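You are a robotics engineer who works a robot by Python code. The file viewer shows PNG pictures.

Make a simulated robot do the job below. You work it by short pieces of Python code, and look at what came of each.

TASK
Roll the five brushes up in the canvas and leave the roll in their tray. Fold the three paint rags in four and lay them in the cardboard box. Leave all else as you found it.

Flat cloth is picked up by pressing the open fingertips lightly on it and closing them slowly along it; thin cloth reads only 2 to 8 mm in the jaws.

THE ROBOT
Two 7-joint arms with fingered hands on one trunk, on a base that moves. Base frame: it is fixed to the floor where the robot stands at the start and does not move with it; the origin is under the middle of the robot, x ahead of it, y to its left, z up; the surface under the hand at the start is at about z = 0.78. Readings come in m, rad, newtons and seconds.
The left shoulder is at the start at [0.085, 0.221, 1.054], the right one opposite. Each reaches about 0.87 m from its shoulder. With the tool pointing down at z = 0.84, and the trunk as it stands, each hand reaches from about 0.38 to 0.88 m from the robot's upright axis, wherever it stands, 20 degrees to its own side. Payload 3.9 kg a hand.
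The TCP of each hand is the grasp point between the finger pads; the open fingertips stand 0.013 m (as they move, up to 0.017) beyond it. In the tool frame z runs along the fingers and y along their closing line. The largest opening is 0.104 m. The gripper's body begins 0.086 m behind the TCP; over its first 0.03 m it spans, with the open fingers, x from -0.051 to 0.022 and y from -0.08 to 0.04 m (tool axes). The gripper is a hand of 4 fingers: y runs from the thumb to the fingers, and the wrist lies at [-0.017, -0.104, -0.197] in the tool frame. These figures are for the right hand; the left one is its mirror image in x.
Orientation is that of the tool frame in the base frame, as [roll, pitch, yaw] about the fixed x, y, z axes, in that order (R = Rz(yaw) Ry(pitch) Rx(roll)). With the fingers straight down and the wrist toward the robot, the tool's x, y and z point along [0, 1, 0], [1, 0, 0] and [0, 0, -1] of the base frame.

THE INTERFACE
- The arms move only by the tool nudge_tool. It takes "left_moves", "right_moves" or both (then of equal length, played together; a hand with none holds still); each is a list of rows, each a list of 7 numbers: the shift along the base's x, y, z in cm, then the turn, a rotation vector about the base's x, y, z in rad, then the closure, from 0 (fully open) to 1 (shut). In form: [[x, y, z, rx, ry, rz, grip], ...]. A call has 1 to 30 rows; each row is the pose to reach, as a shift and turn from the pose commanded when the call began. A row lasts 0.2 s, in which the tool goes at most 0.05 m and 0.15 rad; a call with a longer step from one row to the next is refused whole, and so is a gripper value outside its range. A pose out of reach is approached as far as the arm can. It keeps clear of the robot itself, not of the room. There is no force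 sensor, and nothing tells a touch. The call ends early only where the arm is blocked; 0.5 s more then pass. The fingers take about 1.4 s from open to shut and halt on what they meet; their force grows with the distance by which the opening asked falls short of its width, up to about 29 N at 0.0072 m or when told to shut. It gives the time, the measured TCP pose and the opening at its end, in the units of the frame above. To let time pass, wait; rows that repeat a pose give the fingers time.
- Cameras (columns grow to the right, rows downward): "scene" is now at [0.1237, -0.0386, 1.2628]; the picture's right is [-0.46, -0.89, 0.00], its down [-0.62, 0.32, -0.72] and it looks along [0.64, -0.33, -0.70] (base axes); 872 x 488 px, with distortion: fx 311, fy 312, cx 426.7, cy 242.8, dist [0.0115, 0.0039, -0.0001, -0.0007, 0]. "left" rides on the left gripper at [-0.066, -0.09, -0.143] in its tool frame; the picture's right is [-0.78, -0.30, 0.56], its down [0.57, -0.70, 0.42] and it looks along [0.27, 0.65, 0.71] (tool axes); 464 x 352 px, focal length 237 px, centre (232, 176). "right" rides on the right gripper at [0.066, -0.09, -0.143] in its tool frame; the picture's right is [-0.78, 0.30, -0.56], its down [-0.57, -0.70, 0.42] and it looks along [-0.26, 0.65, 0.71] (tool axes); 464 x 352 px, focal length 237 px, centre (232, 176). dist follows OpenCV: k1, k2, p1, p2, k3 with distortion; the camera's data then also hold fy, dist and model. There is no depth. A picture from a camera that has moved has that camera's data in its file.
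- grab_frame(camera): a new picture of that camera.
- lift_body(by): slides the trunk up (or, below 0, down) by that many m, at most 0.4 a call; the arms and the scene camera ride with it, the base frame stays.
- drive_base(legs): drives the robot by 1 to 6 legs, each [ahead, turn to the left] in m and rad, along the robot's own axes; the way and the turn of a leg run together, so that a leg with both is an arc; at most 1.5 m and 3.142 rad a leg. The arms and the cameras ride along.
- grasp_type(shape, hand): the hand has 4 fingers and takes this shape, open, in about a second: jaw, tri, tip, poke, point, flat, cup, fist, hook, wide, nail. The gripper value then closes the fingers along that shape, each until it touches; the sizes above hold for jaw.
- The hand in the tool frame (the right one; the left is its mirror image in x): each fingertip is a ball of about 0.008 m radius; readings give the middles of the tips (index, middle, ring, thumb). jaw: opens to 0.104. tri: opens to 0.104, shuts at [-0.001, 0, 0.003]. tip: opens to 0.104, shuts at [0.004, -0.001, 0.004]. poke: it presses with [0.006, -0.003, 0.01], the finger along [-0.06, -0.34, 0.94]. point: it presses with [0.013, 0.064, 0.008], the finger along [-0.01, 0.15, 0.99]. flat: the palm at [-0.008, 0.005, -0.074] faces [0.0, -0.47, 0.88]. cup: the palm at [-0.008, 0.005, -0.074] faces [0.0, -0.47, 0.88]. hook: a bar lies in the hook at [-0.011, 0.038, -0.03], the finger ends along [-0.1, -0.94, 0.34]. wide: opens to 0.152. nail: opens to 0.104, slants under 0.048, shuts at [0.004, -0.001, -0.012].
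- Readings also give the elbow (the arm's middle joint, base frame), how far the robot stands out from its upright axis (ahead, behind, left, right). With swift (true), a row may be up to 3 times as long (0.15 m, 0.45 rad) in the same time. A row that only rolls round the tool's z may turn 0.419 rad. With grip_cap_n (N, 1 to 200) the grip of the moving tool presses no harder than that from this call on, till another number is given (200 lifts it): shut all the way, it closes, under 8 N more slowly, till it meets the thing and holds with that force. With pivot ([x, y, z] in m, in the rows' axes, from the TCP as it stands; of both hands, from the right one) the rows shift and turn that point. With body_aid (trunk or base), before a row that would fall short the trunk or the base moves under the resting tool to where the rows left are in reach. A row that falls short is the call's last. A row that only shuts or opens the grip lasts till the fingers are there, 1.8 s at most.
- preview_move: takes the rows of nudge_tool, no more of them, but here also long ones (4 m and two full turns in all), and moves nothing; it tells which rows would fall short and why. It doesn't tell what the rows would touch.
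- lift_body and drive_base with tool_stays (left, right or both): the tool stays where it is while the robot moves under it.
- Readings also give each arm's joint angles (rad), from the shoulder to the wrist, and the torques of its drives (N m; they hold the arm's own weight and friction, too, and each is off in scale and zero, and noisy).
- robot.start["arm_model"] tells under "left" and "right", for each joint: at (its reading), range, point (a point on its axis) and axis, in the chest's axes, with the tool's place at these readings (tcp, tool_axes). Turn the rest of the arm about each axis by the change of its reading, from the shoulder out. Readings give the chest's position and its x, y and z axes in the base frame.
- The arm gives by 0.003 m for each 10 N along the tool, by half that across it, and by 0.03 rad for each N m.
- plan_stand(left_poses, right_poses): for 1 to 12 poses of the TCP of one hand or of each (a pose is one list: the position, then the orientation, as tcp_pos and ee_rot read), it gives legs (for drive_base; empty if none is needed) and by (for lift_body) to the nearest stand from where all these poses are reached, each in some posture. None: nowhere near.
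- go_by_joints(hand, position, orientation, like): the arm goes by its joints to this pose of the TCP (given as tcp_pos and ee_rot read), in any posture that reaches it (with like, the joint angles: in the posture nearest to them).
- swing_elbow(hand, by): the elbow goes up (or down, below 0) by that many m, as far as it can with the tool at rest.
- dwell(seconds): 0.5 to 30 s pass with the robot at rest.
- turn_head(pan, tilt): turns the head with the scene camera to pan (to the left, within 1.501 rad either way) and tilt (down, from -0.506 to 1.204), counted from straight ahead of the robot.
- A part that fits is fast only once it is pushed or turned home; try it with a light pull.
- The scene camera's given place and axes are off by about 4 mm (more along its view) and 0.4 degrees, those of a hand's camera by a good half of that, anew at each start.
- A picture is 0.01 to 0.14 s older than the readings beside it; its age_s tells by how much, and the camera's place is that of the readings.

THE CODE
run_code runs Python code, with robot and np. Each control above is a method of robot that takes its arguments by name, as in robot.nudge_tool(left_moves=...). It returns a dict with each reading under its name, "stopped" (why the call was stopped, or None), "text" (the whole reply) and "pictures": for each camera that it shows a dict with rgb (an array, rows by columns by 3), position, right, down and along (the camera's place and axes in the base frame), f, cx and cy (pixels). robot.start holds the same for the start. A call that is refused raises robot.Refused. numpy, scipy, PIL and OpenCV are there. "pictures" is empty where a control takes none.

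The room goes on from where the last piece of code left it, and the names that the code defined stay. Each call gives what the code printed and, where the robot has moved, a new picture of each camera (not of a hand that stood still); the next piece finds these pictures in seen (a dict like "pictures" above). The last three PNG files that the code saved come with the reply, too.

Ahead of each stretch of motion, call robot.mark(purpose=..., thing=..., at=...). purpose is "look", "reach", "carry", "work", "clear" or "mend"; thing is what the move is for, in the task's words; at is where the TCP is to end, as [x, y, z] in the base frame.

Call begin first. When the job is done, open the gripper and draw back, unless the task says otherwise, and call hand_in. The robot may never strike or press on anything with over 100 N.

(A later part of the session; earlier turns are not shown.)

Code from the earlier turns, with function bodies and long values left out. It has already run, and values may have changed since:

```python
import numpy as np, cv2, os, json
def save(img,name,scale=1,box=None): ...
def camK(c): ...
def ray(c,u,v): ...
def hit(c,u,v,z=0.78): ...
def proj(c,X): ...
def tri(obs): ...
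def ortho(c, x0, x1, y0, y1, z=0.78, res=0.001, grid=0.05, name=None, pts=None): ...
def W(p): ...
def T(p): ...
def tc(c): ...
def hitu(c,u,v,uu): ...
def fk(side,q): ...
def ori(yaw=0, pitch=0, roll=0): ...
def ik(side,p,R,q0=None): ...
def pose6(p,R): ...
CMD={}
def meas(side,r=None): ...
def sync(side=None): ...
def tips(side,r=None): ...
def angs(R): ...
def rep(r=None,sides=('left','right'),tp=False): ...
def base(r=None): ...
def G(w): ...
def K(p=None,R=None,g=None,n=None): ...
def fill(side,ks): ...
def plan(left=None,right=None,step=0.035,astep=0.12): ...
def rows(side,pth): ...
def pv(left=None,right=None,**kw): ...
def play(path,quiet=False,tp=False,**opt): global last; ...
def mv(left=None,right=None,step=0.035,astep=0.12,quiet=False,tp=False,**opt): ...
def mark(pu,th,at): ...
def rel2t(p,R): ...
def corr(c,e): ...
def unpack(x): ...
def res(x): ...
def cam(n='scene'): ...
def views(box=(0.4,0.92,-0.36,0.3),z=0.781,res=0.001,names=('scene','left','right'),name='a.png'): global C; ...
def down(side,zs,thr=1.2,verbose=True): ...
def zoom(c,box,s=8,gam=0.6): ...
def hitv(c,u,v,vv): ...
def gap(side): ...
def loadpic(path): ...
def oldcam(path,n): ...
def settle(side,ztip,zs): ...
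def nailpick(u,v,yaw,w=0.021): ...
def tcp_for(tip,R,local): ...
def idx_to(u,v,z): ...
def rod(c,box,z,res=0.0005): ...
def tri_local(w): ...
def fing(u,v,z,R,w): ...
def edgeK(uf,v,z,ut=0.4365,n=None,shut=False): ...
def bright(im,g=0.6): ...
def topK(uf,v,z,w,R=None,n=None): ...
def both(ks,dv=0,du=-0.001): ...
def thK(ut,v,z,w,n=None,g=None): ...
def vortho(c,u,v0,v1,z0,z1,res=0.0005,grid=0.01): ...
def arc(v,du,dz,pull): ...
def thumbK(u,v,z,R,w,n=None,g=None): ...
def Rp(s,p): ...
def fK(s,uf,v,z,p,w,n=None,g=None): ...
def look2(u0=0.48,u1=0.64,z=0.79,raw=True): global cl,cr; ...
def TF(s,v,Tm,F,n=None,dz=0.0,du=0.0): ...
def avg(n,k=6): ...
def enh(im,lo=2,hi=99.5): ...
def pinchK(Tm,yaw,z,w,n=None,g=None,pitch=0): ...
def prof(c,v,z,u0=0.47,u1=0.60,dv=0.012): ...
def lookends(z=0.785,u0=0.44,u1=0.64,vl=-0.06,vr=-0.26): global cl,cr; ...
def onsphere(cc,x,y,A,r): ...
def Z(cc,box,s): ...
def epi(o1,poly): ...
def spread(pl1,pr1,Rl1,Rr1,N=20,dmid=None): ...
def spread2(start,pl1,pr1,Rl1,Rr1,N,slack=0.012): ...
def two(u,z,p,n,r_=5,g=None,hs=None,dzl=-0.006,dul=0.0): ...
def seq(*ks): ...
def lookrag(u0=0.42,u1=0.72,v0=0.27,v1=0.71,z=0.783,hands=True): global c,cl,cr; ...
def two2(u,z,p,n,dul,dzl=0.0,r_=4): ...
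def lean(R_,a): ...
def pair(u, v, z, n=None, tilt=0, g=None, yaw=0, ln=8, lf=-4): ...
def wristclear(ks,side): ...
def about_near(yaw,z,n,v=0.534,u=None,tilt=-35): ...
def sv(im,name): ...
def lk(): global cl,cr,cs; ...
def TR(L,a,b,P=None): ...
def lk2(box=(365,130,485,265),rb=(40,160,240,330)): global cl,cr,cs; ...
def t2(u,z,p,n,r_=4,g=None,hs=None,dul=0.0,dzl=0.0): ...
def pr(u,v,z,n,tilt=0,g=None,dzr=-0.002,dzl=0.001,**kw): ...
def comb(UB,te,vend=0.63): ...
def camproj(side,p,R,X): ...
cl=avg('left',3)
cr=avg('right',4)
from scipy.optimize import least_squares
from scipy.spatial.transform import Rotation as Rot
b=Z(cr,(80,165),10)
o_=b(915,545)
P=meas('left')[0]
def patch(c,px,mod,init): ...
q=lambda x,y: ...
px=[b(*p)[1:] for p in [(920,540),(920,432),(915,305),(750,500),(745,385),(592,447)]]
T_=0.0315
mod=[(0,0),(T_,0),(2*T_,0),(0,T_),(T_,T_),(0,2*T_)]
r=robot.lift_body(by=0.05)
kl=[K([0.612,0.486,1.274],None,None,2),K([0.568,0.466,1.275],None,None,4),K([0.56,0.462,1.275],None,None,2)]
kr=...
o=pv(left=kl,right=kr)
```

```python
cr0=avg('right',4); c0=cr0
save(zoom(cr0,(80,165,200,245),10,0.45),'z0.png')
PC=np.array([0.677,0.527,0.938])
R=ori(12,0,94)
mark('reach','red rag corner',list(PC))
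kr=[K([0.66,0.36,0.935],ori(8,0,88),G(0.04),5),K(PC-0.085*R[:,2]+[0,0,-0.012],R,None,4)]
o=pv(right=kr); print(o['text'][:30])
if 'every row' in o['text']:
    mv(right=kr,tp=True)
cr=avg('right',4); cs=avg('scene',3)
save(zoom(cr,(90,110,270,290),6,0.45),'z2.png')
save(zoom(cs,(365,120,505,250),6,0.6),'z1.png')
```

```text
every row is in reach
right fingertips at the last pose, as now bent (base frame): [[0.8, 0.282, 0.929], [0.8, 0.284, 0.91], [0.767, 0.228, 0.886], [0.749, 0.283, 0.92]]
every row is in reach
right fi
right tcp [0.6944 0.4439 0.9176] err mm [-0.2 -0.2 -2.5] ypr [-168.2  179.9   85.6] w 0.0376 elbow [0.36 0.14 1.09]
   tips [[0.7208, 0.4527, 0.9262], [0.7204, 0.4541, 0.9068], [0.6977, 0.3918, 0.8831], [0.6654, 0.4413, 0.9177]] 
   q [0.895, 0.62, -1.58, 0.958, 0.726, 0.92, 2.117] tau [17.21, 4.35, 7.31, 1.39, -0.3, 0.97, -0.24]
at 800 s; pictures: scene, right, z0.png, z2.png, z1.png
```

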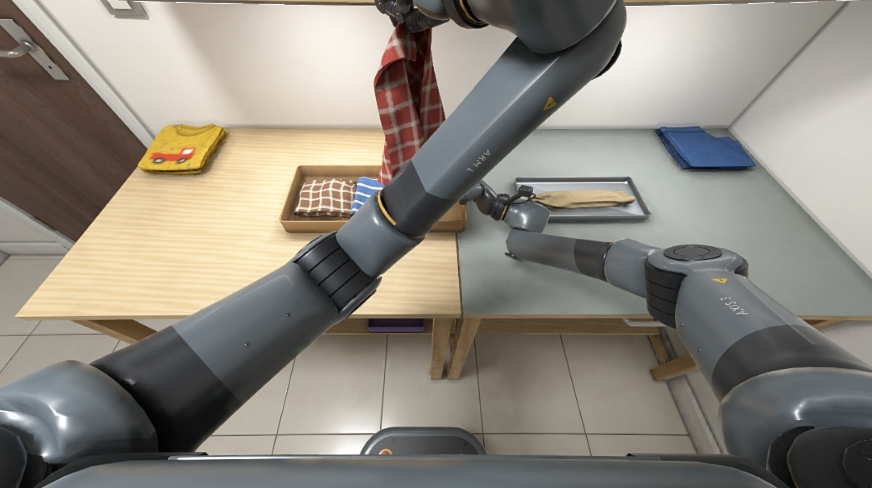

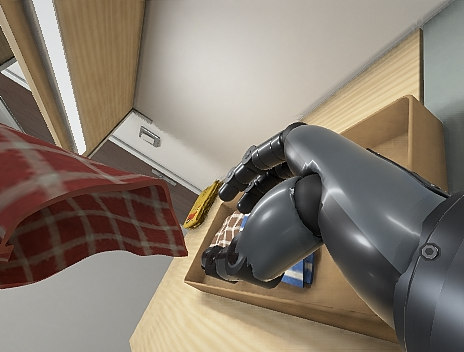

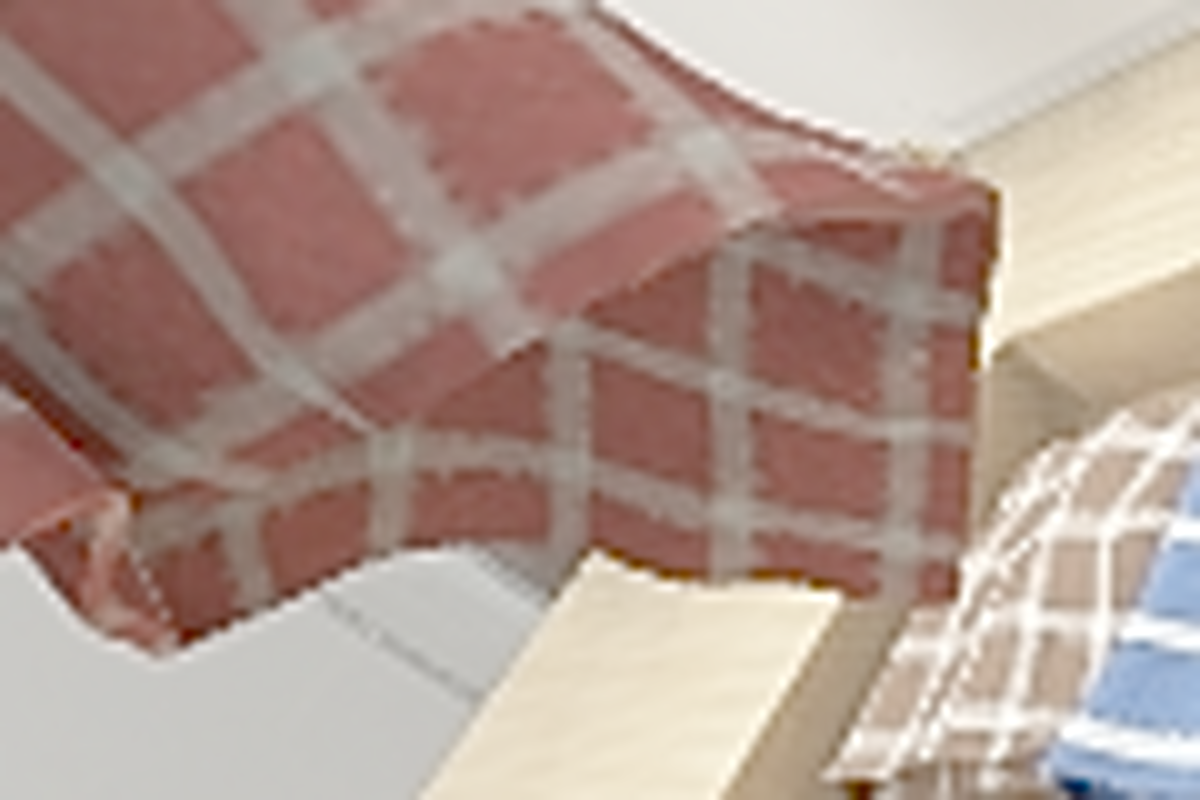

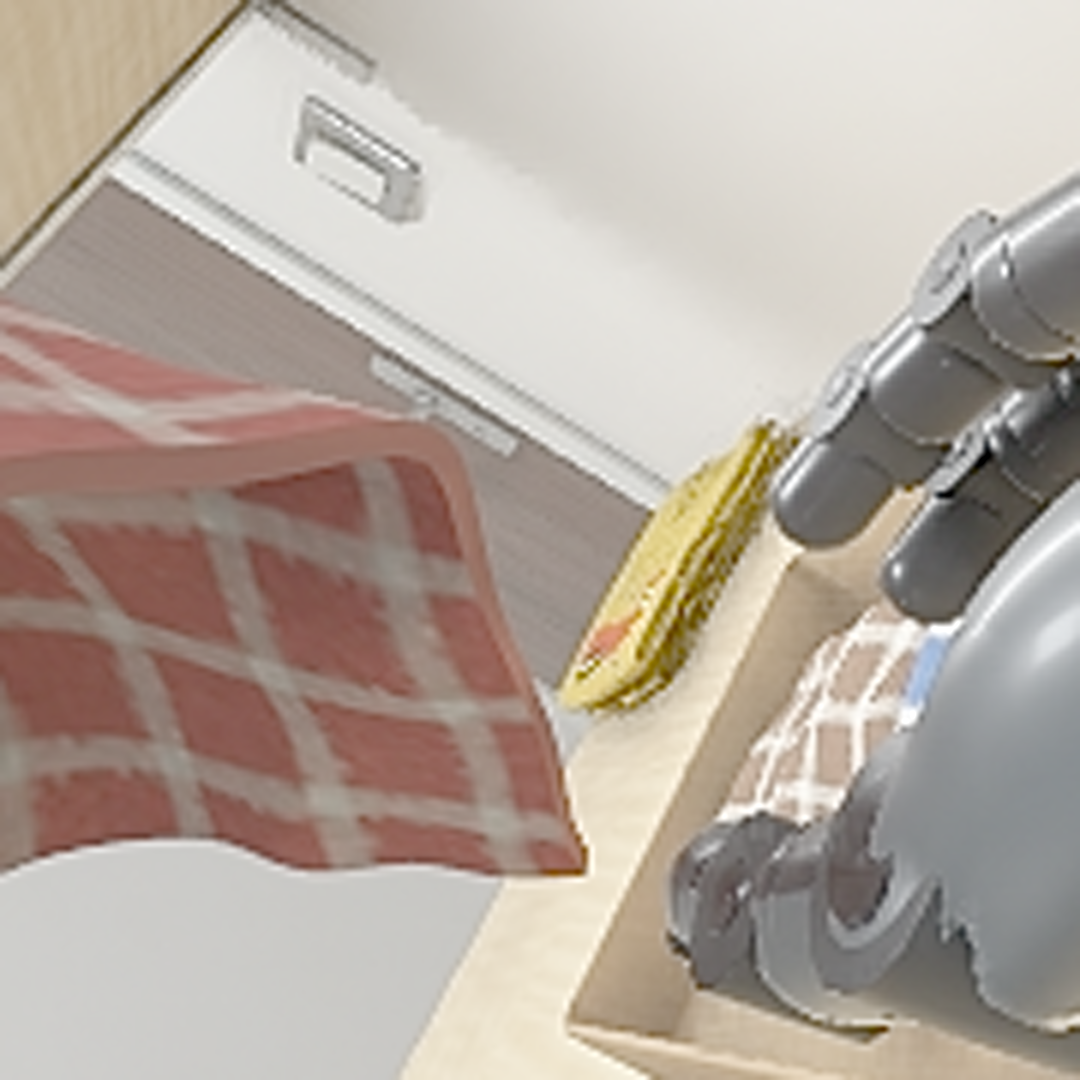

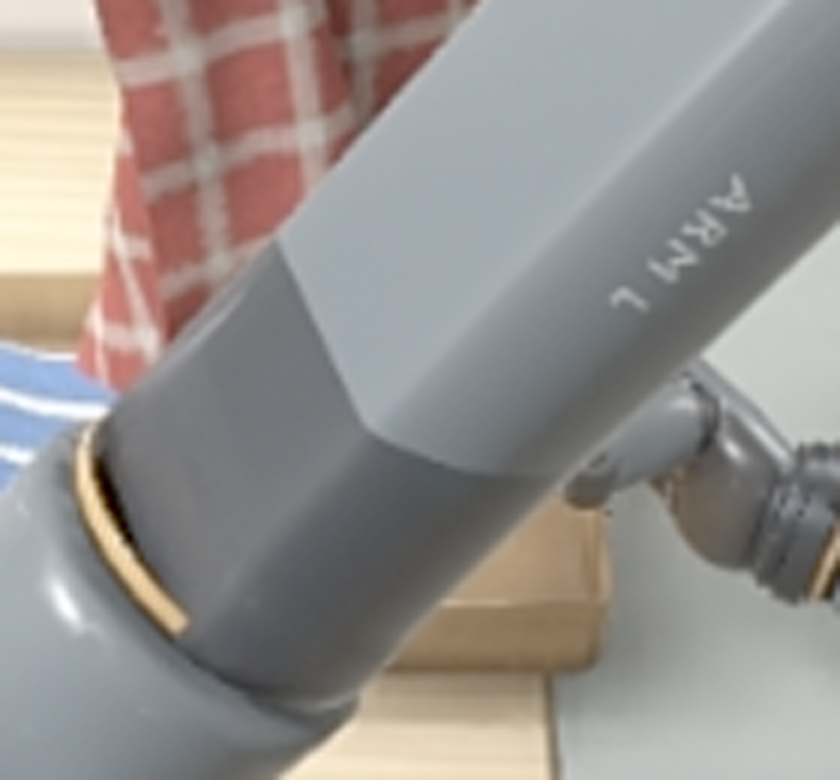

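```python
a=Z(c0,(80,165),10); b=Z(cr,(90,110),6)
pts=TR([('x00',(905,548),(503,826)),('x10',(910,430),(455,706)),('x20',(910,300),(405,572)),('x01',(730,518),(330,803)),('x11',(728,388),(272,678)),('C',(962,605),(585,873)),('lobe',(995,200),(450,432))],a,b,meas('left')[0])
px=[b(*p)[1:] for p in [(503,826),(455,706),(405,572),(330,803),(272,678),(172,762)]]
for c_,p_,R_ in patch(cr,px,mod,[0.67,0.52,0.92])[:2]:
    print(round(c_,2),p_,'eCB',R_[:,0],'eCD',R_[:,1],'n',R_[:,2])
```

```text
x00 [0.6676 0.5076 0.9354] 0.0002 0.342
x10 [0.6752 0.4846 0.9535] 0.0002 0.325
x20 [0.6841 0.467  0.9702] 0.001 0.311
x01 [0.6607 0.5261 0.9588] 0.0001 0.32
x11 [0.6699 0.5039 0.9771] 0.0005 0.301
C [0.6682 0.5145 0.9186] 0.0001 0.359
lobe [0.6951 0.4439 0.9748] 0.0005 0.311
1.57 [0.6695 0.5243 0.9327] eCB [ 0.2592 -0.7661  0.5881] eCD [-0.1949  0.5549  0.8088] n [-0.946  -0.3242 -0.0055]
27.74 [0.671  0.5362 0.9315] eCB [0.5797 0.5841 0.5681] eCD [-0.3123 -0.4847  0.8171] n [ 0.7526 -0.6511 -0.0985]
at 800 s; pictures: none, as the robot has not moved
```

```python
R=ori(17,0,96)
kr=[K([0.679,0.478,0.933],R,None,3),K([0.667,0.517,0.947],R,None,4),K(None,None,1.0,4)]
o=pv(right=kr); print(o['text'][:30])
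if 'every row' in o['text']:
    mv(right=kr,tp=True)
cr=avg('right',4); cs=avg('scene',3)
save(zoom(cr,(110,130,290,310),6,0.45),'z2.png')
```

```text
every row is in reach
right fingertips at the last pose, as now bent (base frame): [[0.791, 0.362, 0.956], [0.792, 0.364, 0.937], [0.761, 0.306, 0.911], [0.735, 0.358, 0.947]]
every row is in reach
right fi
right tcp [0.6657 0.5176 0.9461] err mm [-1.3  0.6 -0.9] ypr [-164.8  178.5   83.9] w 0.0001 elbow [0.36 0.15 1.09]
   tips [[0.671, 0.5241, 0.9539], [0.6692, 0.5251, 0.9359], [0.6741, 0.4682, 0.9111], [0.6535, 0.5187, 0.9464]] 
   q [0.934, 0.6, -1.562, 1.127, 0.737, 0.812, 2.073] tau [17.56, 3.52, 7.88, 2.56, -0.43, 0.92, -0.17]
at 805 s; pictures: scene, right, z2.png
```

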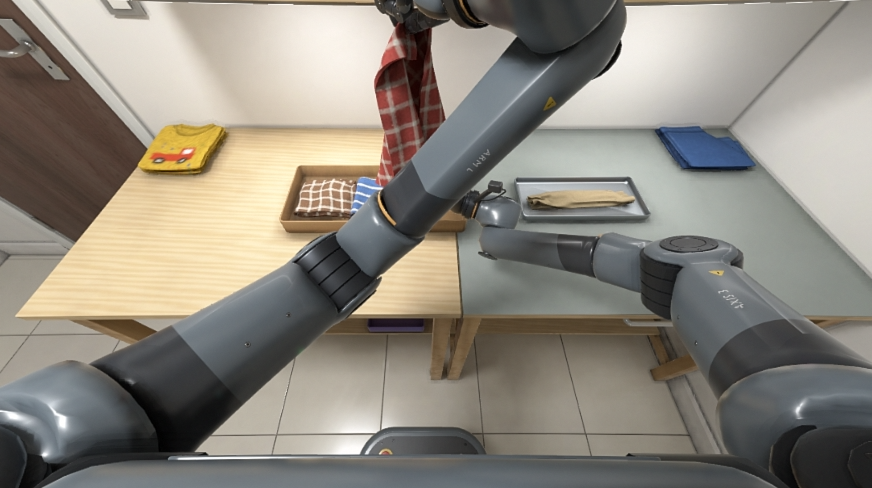

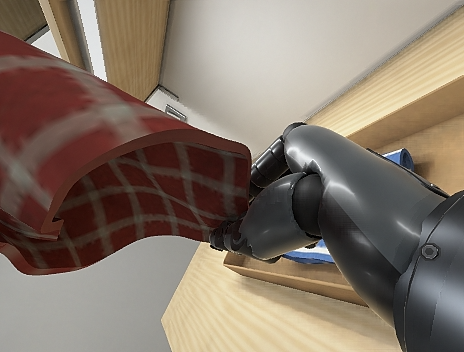

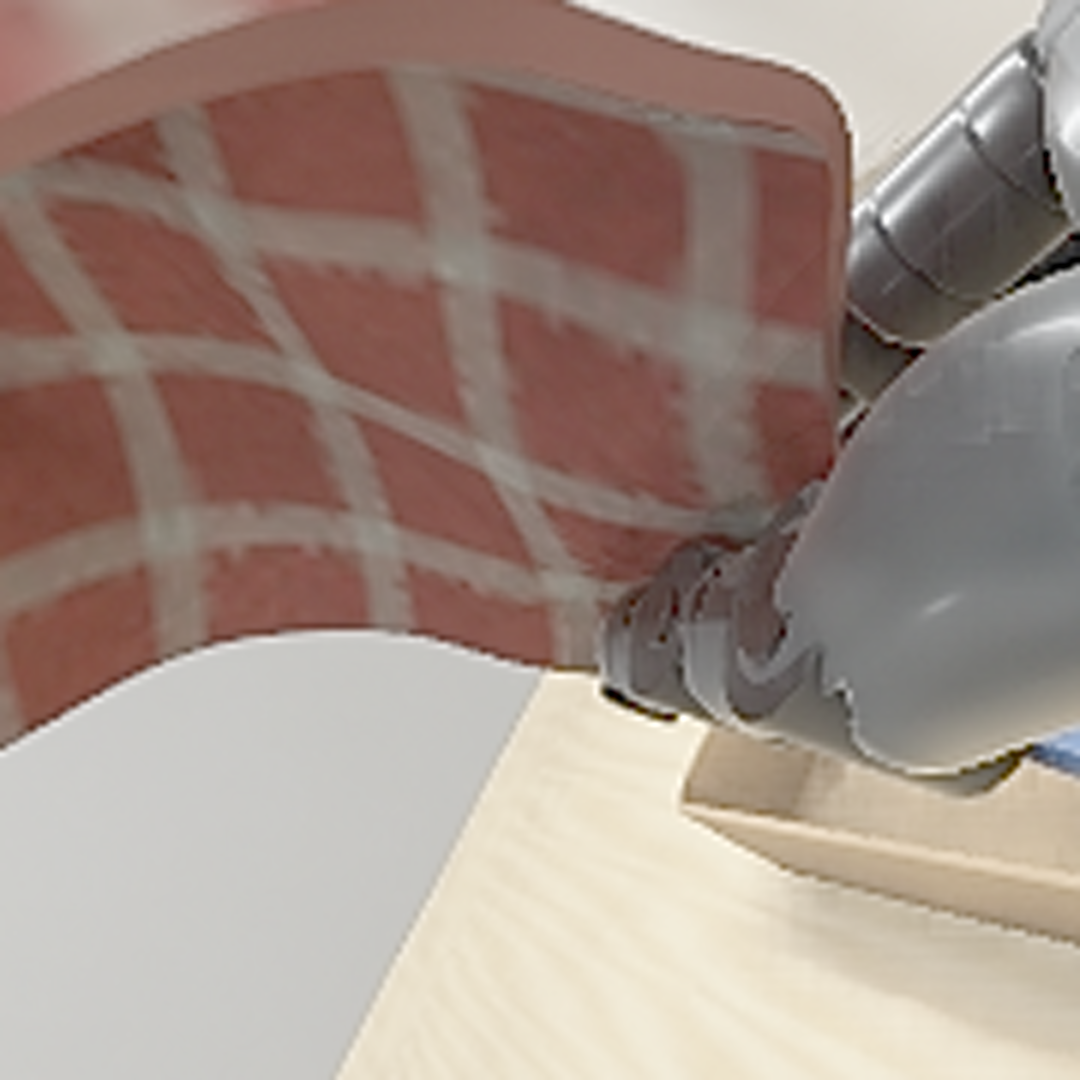

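```python
mark('work','red rag',[0.61,0.42,1.17])
kr=[K([0.635,0.46,0.98],ori(10,0,88),None,4),K([0.615,0.40,1.04],ori(5,0,75),None,5)]
kl=[K([0.625,0.53,1.265],ori(25,35,-15),None,4),K([0.625,0.58,1.235],ori(0,35,-15),None,5)]
o=pv(left=kl,right=kr); print(o['text'][:30])
if 'every row' in o['text']:
    mv(left=kl,right=kr,tp=True)
cr=avg('right',2); cs=avg('scene',2)
save(zoom(cs,(320,30,520,230),5,0.55),'z1.png')
save(zoom(cr,(110,130,290,310),5,0.45),'z2.png')
```

```text
every row is in reach
left fingertips at the last pose, as now bent (base frame): [[0.746, 0.418, 1.242], [0.75, 0.436, 1.237], [0.705, 0.477, 1.276], [0.733, 0.429, 1.234]]
right fingertips at the last pose, as now bent (base frame): [[0.694, 0.26, 1.046], [0.693, 0.255, 1.028], [0.672, 0.197, 1.025], [0.676, 0.259, 1.038]]
every row is in reach
left fin
left tcp [0.6234 0.5799 1.237 ] err mm [-1.6 -0.1  2. ] ypr [  0.4  35.  -14.9] w 0.0052 elbow [0.32 0.73 1.02]
   tips [[0.6353, 0.5729, 1.2424], [0.6361, 0.5919, 1.2375], [0.5822, 0.6209, 1.2772], [0.6198, 0.5799, 1.2342]] 
   q [0.621, 0.236, -0.319, 2.293, -0.089, -1.616, 0.744] tau [10.38, 0.68, 3.53, 4.41, -0.74, 0.98, 0.33]
right tcp [0.6164 0.4004 1.0402] err mm [1.4 0.4 0.2] ypr [ 4.7 -0.5 75.1] w 0.0001 elbow [ 0.27 -0.01  1.19]
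   tips [[0.6192, 0.406, 1.0456], [0.6217, 0.4009, 1.0277], [0.6176, 0.3307, 1.0282], [0.6069, 0.4033, 1.0389]] 
   q [0.761, 1.307, -1.216, 2.0, 0.778, 0.199, 1.845] tau [13.6, 7.07, 9.6, 3.68, -0.88, 1.02, -0.12]
at 807 s; pictures: scene, right, left, z1.png, z2.png
```

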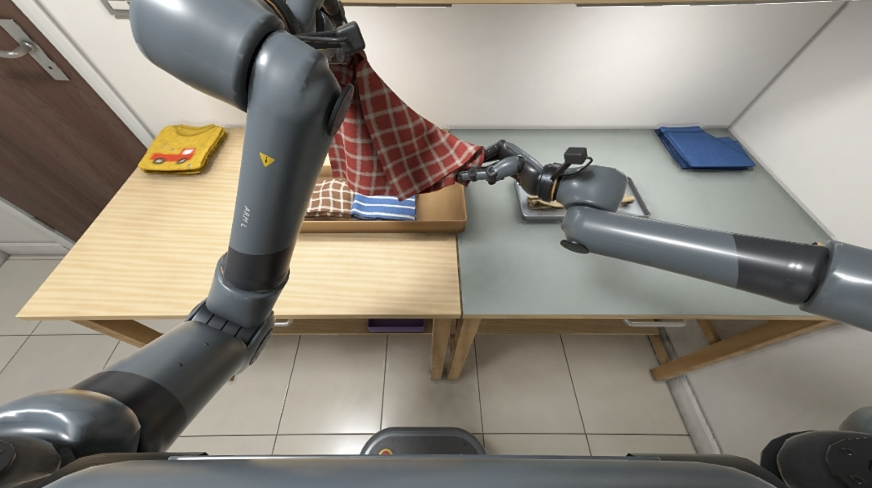

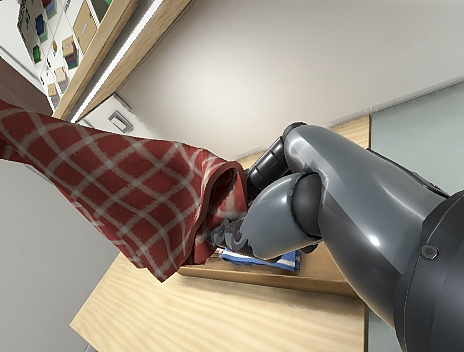

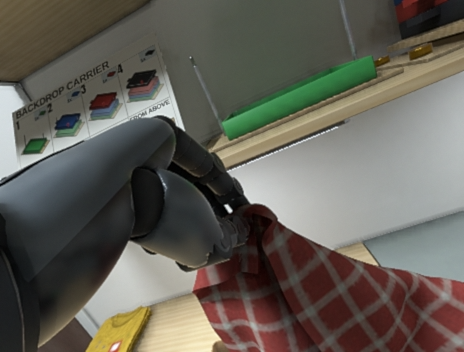

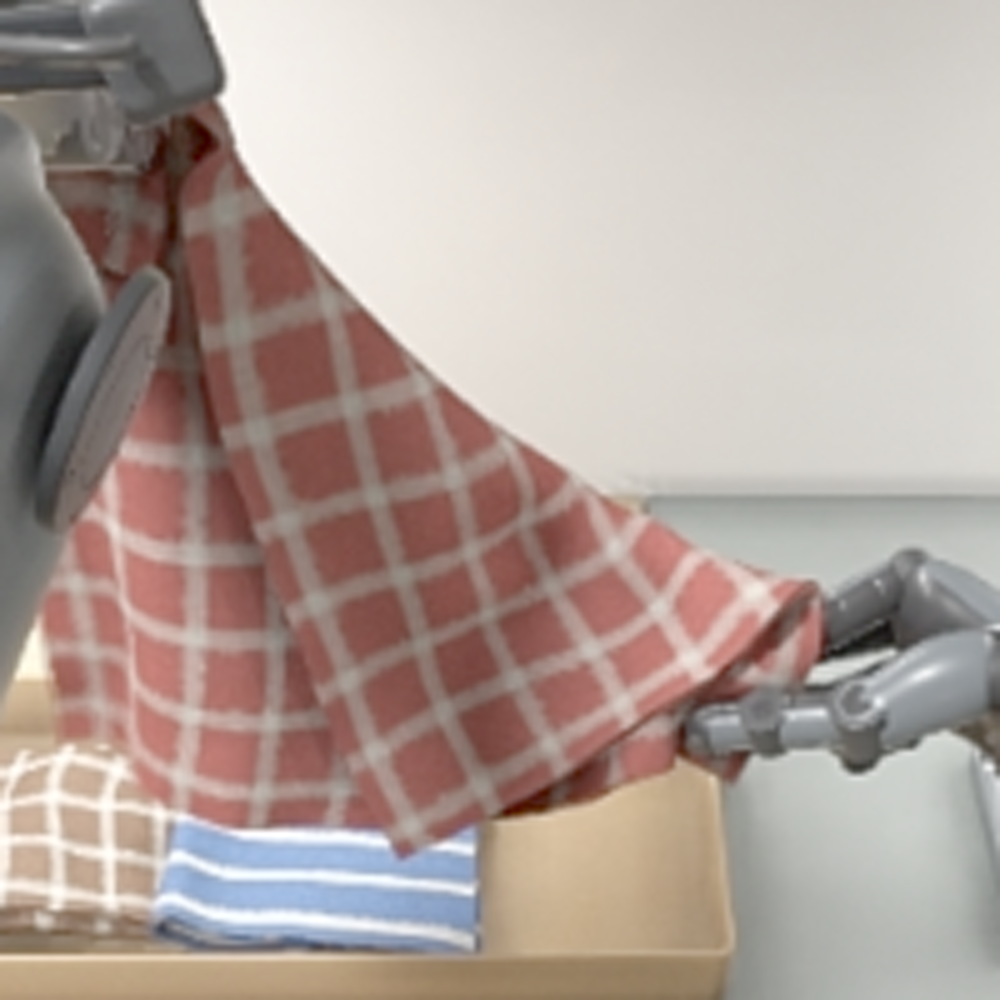

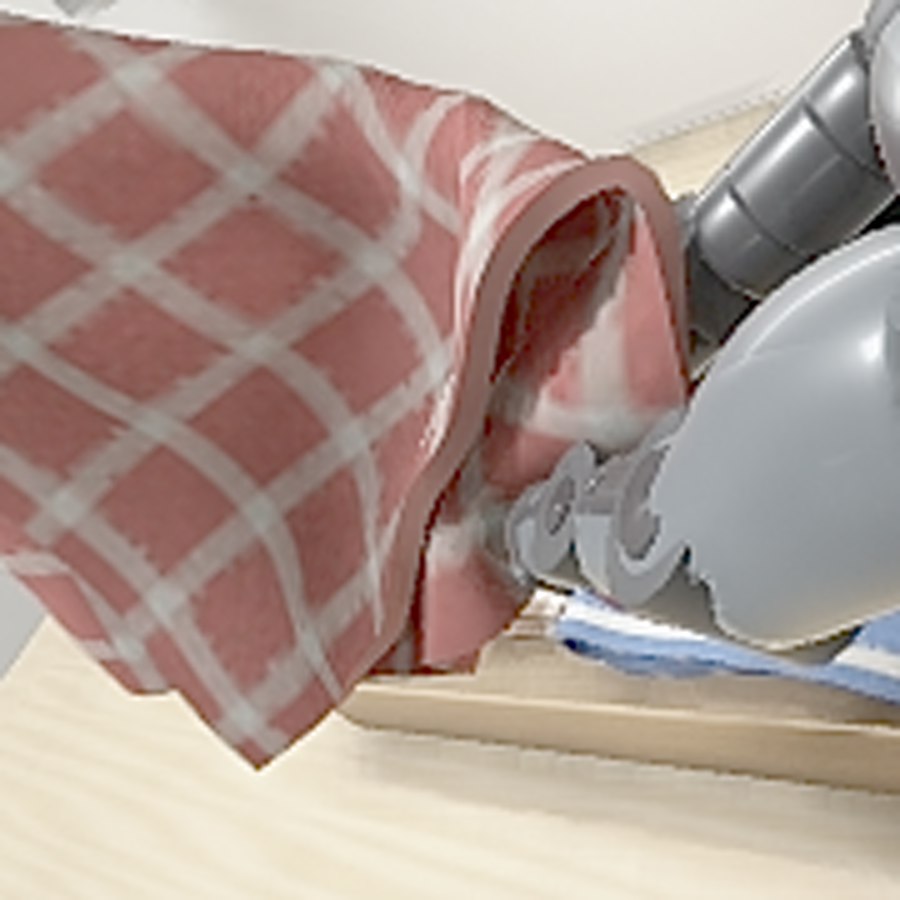

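```python
kr=[K([0.605,0.40,1.12],ori(0,0,50),None,5),K([0.60,0.42,1.18],ori(-5,3,20),None,6),K([0.60,0.425,1.185],ori(-10,4,5),None,3),K([0.60,0.44,1.185],ori(-25,5,-15),None,6)]
kl=[K([0.615,0.60,1.11],ori(0,25,-35),None,5),K([0.605,0.565,0.97],ori(0,8,-60),None,6),K([0.605,0.57,0.965],ori(0,5,-65),G(0.036),3),K([0.60,0.68,0.95],ori(0,0,-78),None,6)]
o=pv(left=kl,right=kr); print(o['text'][:30])
if 'every row' in o['text']:
    mv(left=kl,right=kr,tp=True)
def lk3(box=(380,40,520,260),lb=(224,130,464,340),s=4):
    global cs,cr,cl
    cs=avg('scene',2); cl=avg('left',2); cr=avg('right',2)
    save(zoom(cs,box,s,0.55),'z1.png')
    save(zoom(cl,lb,5,0.55),'z2.png')
lk3()
```

```text
every row is in reach
left fingertips at the last pose, as now bent (base frame): [[0.744, 0.522, 0.958], [0.745, 0.526, 0.94], [0.744, 0.599, 0.935], [0.73, 0.531, 0.951]]
right fingertips at the last pose, as now bent (base frame): [[0.689, 0.298, 1.179], [0.679, 0.284, 1.185], [0.665, 0.293, 1.254], [0.674, 0.3, 1.181]]
every row is in reach
left fin
left tcp [0.5999 0.68   0.9515] err mm [-0.1 -0.   1.5] ypr [  0.5  -0.5 -77.9] w 0.0342 elbow [0.15 0.8  0.96]
   tips [[0.6255, 0.6739, 0.9586], [0.626, 0.6779, 0.9404], [0.5924, 0.739, 0.9332], [0.573, 0.6769, 0.9505]] 
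   q [0.012, 0.354, 0.216, 1.785, 1.588, -1.127, 0.283] tau [9.07, 5.94, 4.54, 7.55, 0.76, 0.52, 0.16]
right tcp [0.5986 0.4401 1.1845] err mm [-1.4  0.1 -0.5] ypr [-25.2   5.4 -14.8] w 0.0001 elbow [0.39 0.19 1.39]
   tips [[0.6053, 0.4431, 1.1784], [0.5993, 0.4272, 1.1829], [0.5833, 0.4337, 1.2533], [0.5888, 0.4407, 1.1801]] 
   q [1.979, 0.775, -1.538, 1.906, 1.386, -1.806, 1.787] tau [15.55, 4.62, 9.04, -4.19, -1.6, -0.21, -0.08]
at 815 s; pictures: scene, right, left, z1.png, z2.png
```

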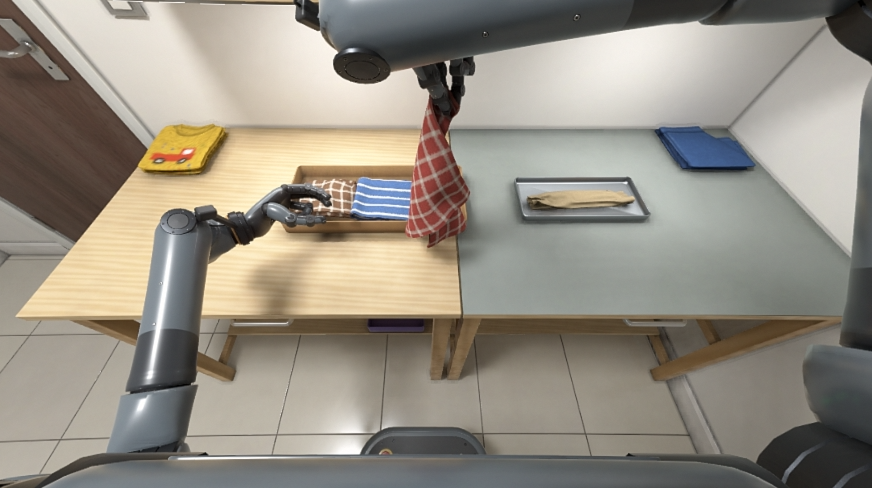

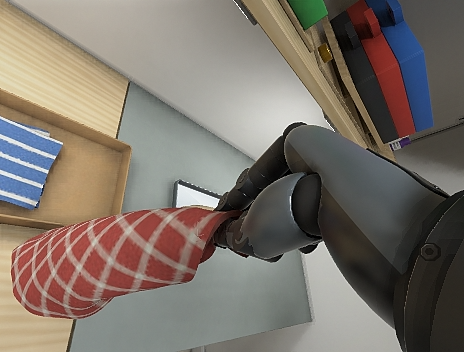

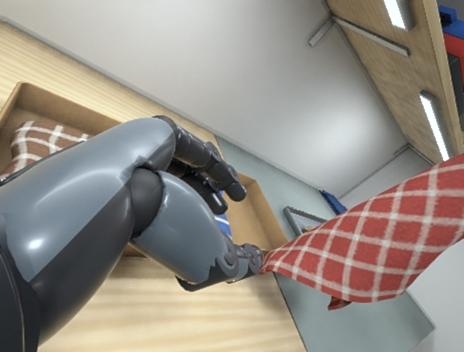

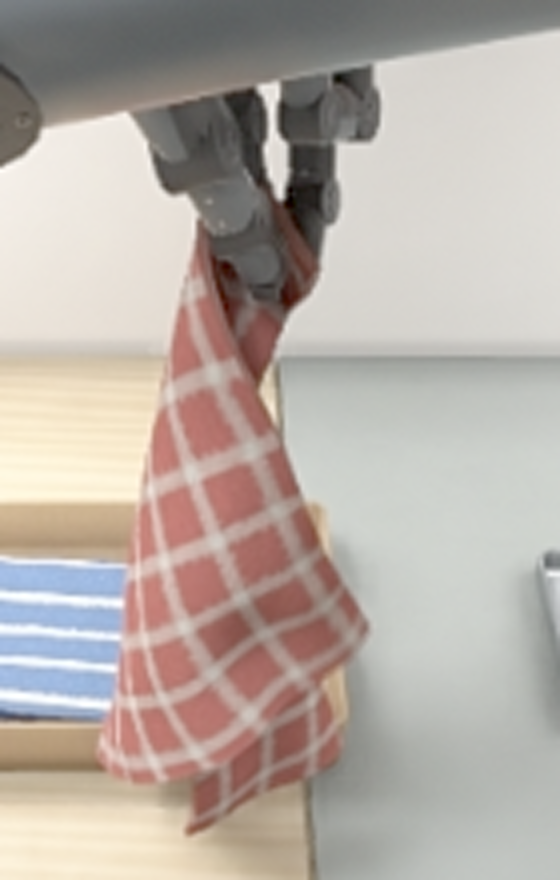

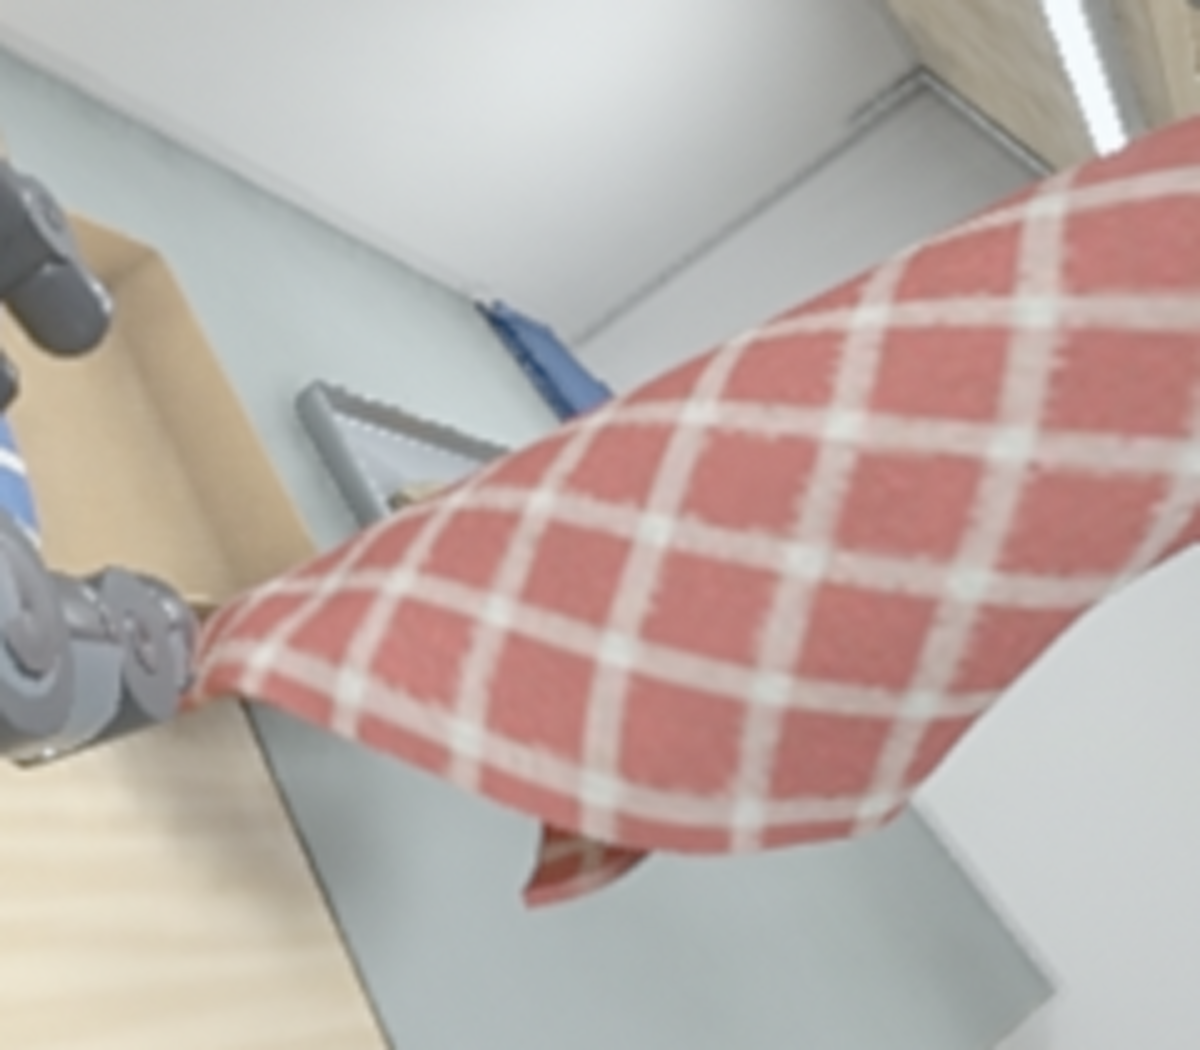

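```python
for y1,p1,r1 in [(130,5,-15),(145,5,-15),(135,25,-15),(160,10,-20)]:
    ks=[K([0.60,0.44,1.19],ori(55,5,-15),None,12),K([0.60,0.45,1.19],ori(y1,p1,r1),None,14)]
    o=pv(right=ks); print('>>',y1,o['text'][:170].split('\n')[0],wristclear(ks,'right').min())
cs=avg('scene',3); cr=avg('right',3)
save(zoom(cs,(400,150,480,255),9,0.55),'z1.png')
save(zoom(cr,(0,190,240,330),5,0.55),'z2.png')
```

```text
every row is in reach
right fingertips at the last pose, as now bent (base frame): [[0.677, 0.308, 1.184], [0.692, 0.316, 1.189], [0.7, 0.302, 1.259], [0.691, 0.3, 1.186]]
>> 130 every row is in reach 0.187
every row is in reach
right fingertips at the last pose, as now bent (base frame): [[0.677, 0.306, 1.184], [0.689, 0.318, 1.189], [0.701, 0.307, 1.259], [0.692, 0.302, 1.186]]
>> 145 every row is in reach 0.159
every row is in reach
right fingertips at the last pose, as now bent (base frame): [[0.676, 0.308, 1.186], [0.69, 0.318, 1.191], [0.713, 0.287, 1.252], [0.691, 0.303, 1.183]]
>> 135 every row is in reach 0.128
right hand would fall short: row 26 (row 26: the arm would meet the robot's body; short by 0.0 m and 1.937 rad; another posture of the arm reaches the last pose; with body_aid the robot looks for a place from which the rows are in reach)
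right fingertips at the last pose, as now bent (base frame): [[0.677, 0.304, 1.184], [0.685, 0.319, 1.19], [0.701, 0.303, 1.259], [0.693, 0.305, 1.186]]
>> 160 right hand would fall short: row 26 (row 26: the arm would meet the robot's body; short by 0.0 m and 1.937 rad; another posture of the arm reaches the last pose; with bod 0.127
at 818 s; pictures: scene, z1.png, z2.png
```

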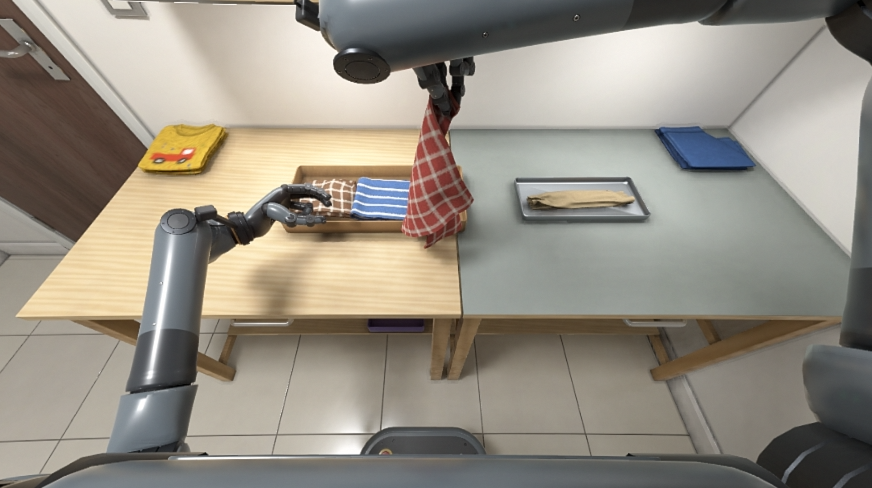

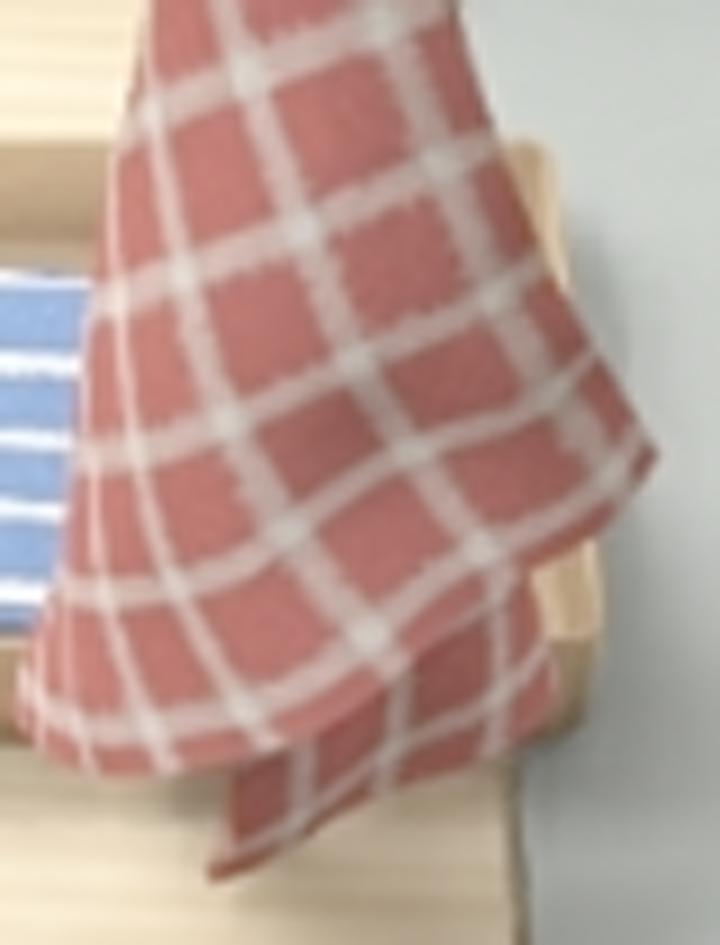

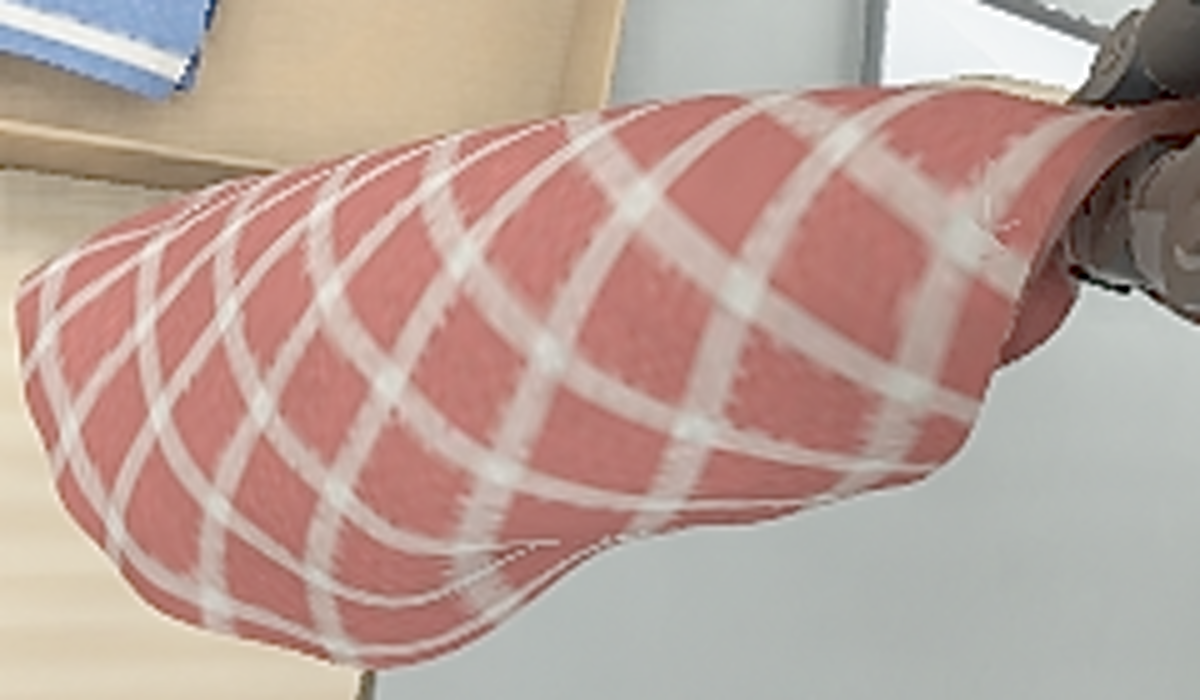

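```python
kr=[K([0.595,0.44,1.195],ori(45,5,-20),None,11),K([0.59,0.445,1.195],ori(118,5,-28),None,12),K([0.59,0.445,1.17],None,None,3)]
o=pv(right=kr); print(o['text'][:30])
if 'every row' in o['text']:
    mv(right=kr)
lk3((370,100,510,260),(224,130,464,340),6)
```

```text
every row is in reach
right fingertips at the last pose, as now bent (base frame): [[0.668, 0.307, 1.163], [0.683, 0.312, 1.171], [0.673, 0.292, 1.24], [0.679, 0.296, 1.167]]
every row is in reach
right fi
right tcp [0.5899 0.4463 1.1713] err mm [-0.1  1.3  1.3] ypr [118.    5.2 -27.6] w 0.0001 elbow [0.34 0.05 1.31]
at 827 s; pictures: scene, right, z1.png, z2.png
```

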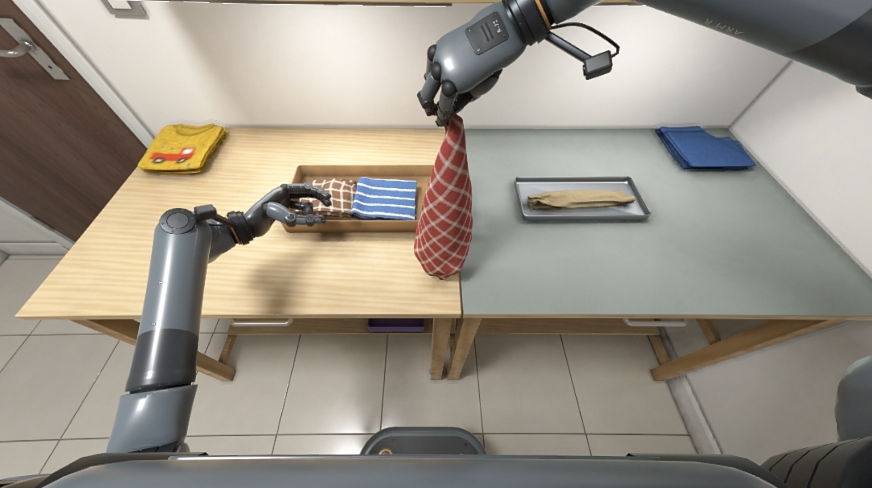

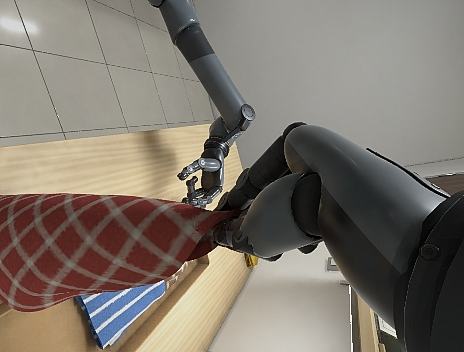

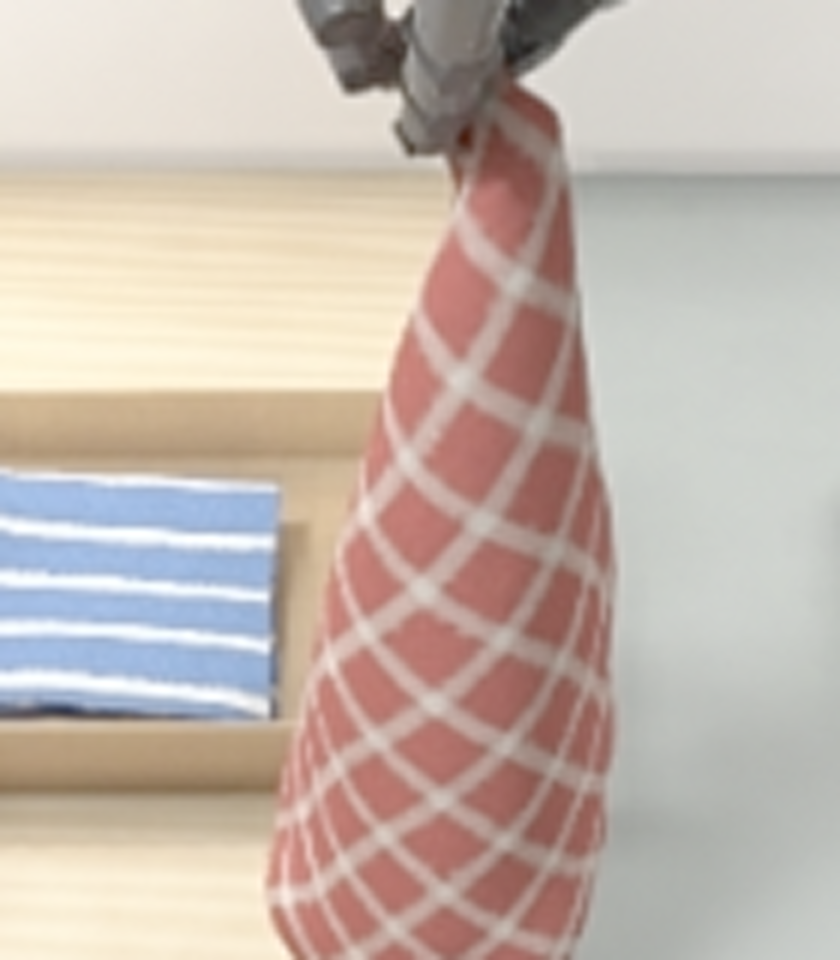

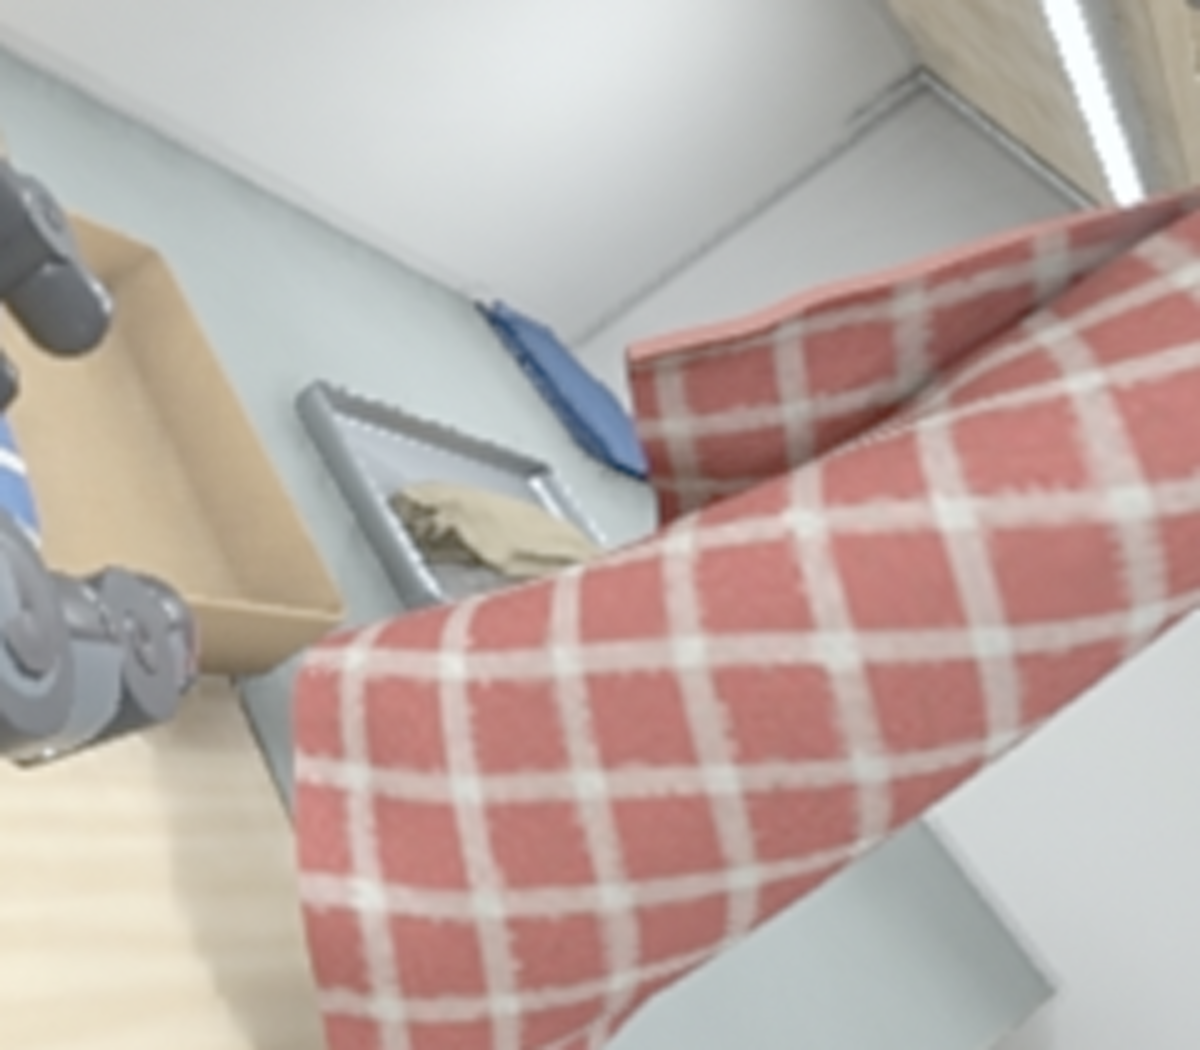

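```python
cl=avg('left',6); cr=avg('right',3); cs=avg('scene',3)
save(zoom(cl,(335,160,464,250),9,0.55),'z2.png')
P=meas('right')[0]
for r_ in (0.25,0.26,0.27,0.28):
    print(r_,onsphere(cl,224+630/5,130+355/5,P,r_))
save(zoom(cr,(0,180,240,352),4,0.55),'z3.png')
```

```text
0.25 ([array([0.578, 0.643, 1.018]), array([0.701, 0.345, 0.972])], np.float64(0.02656450017492036))
0.26 ([array([0.572, 0.657, 1.02 ]), array([0.707, 0.332, 0.969])], np.float64(0.03166450017492037))
0.27 ([array([0.567, 0.67 , 1.022]), array([0.713, 0.319, 0.967])], np.float64(0.03696450017492037))
0.28 ([array([0.561, 0.683, 1.024]), array([0.718, 0.306, 0.965])], np.float64(0.04246450017492037))
at 829 s; pictures: z2.png, z3.png
```

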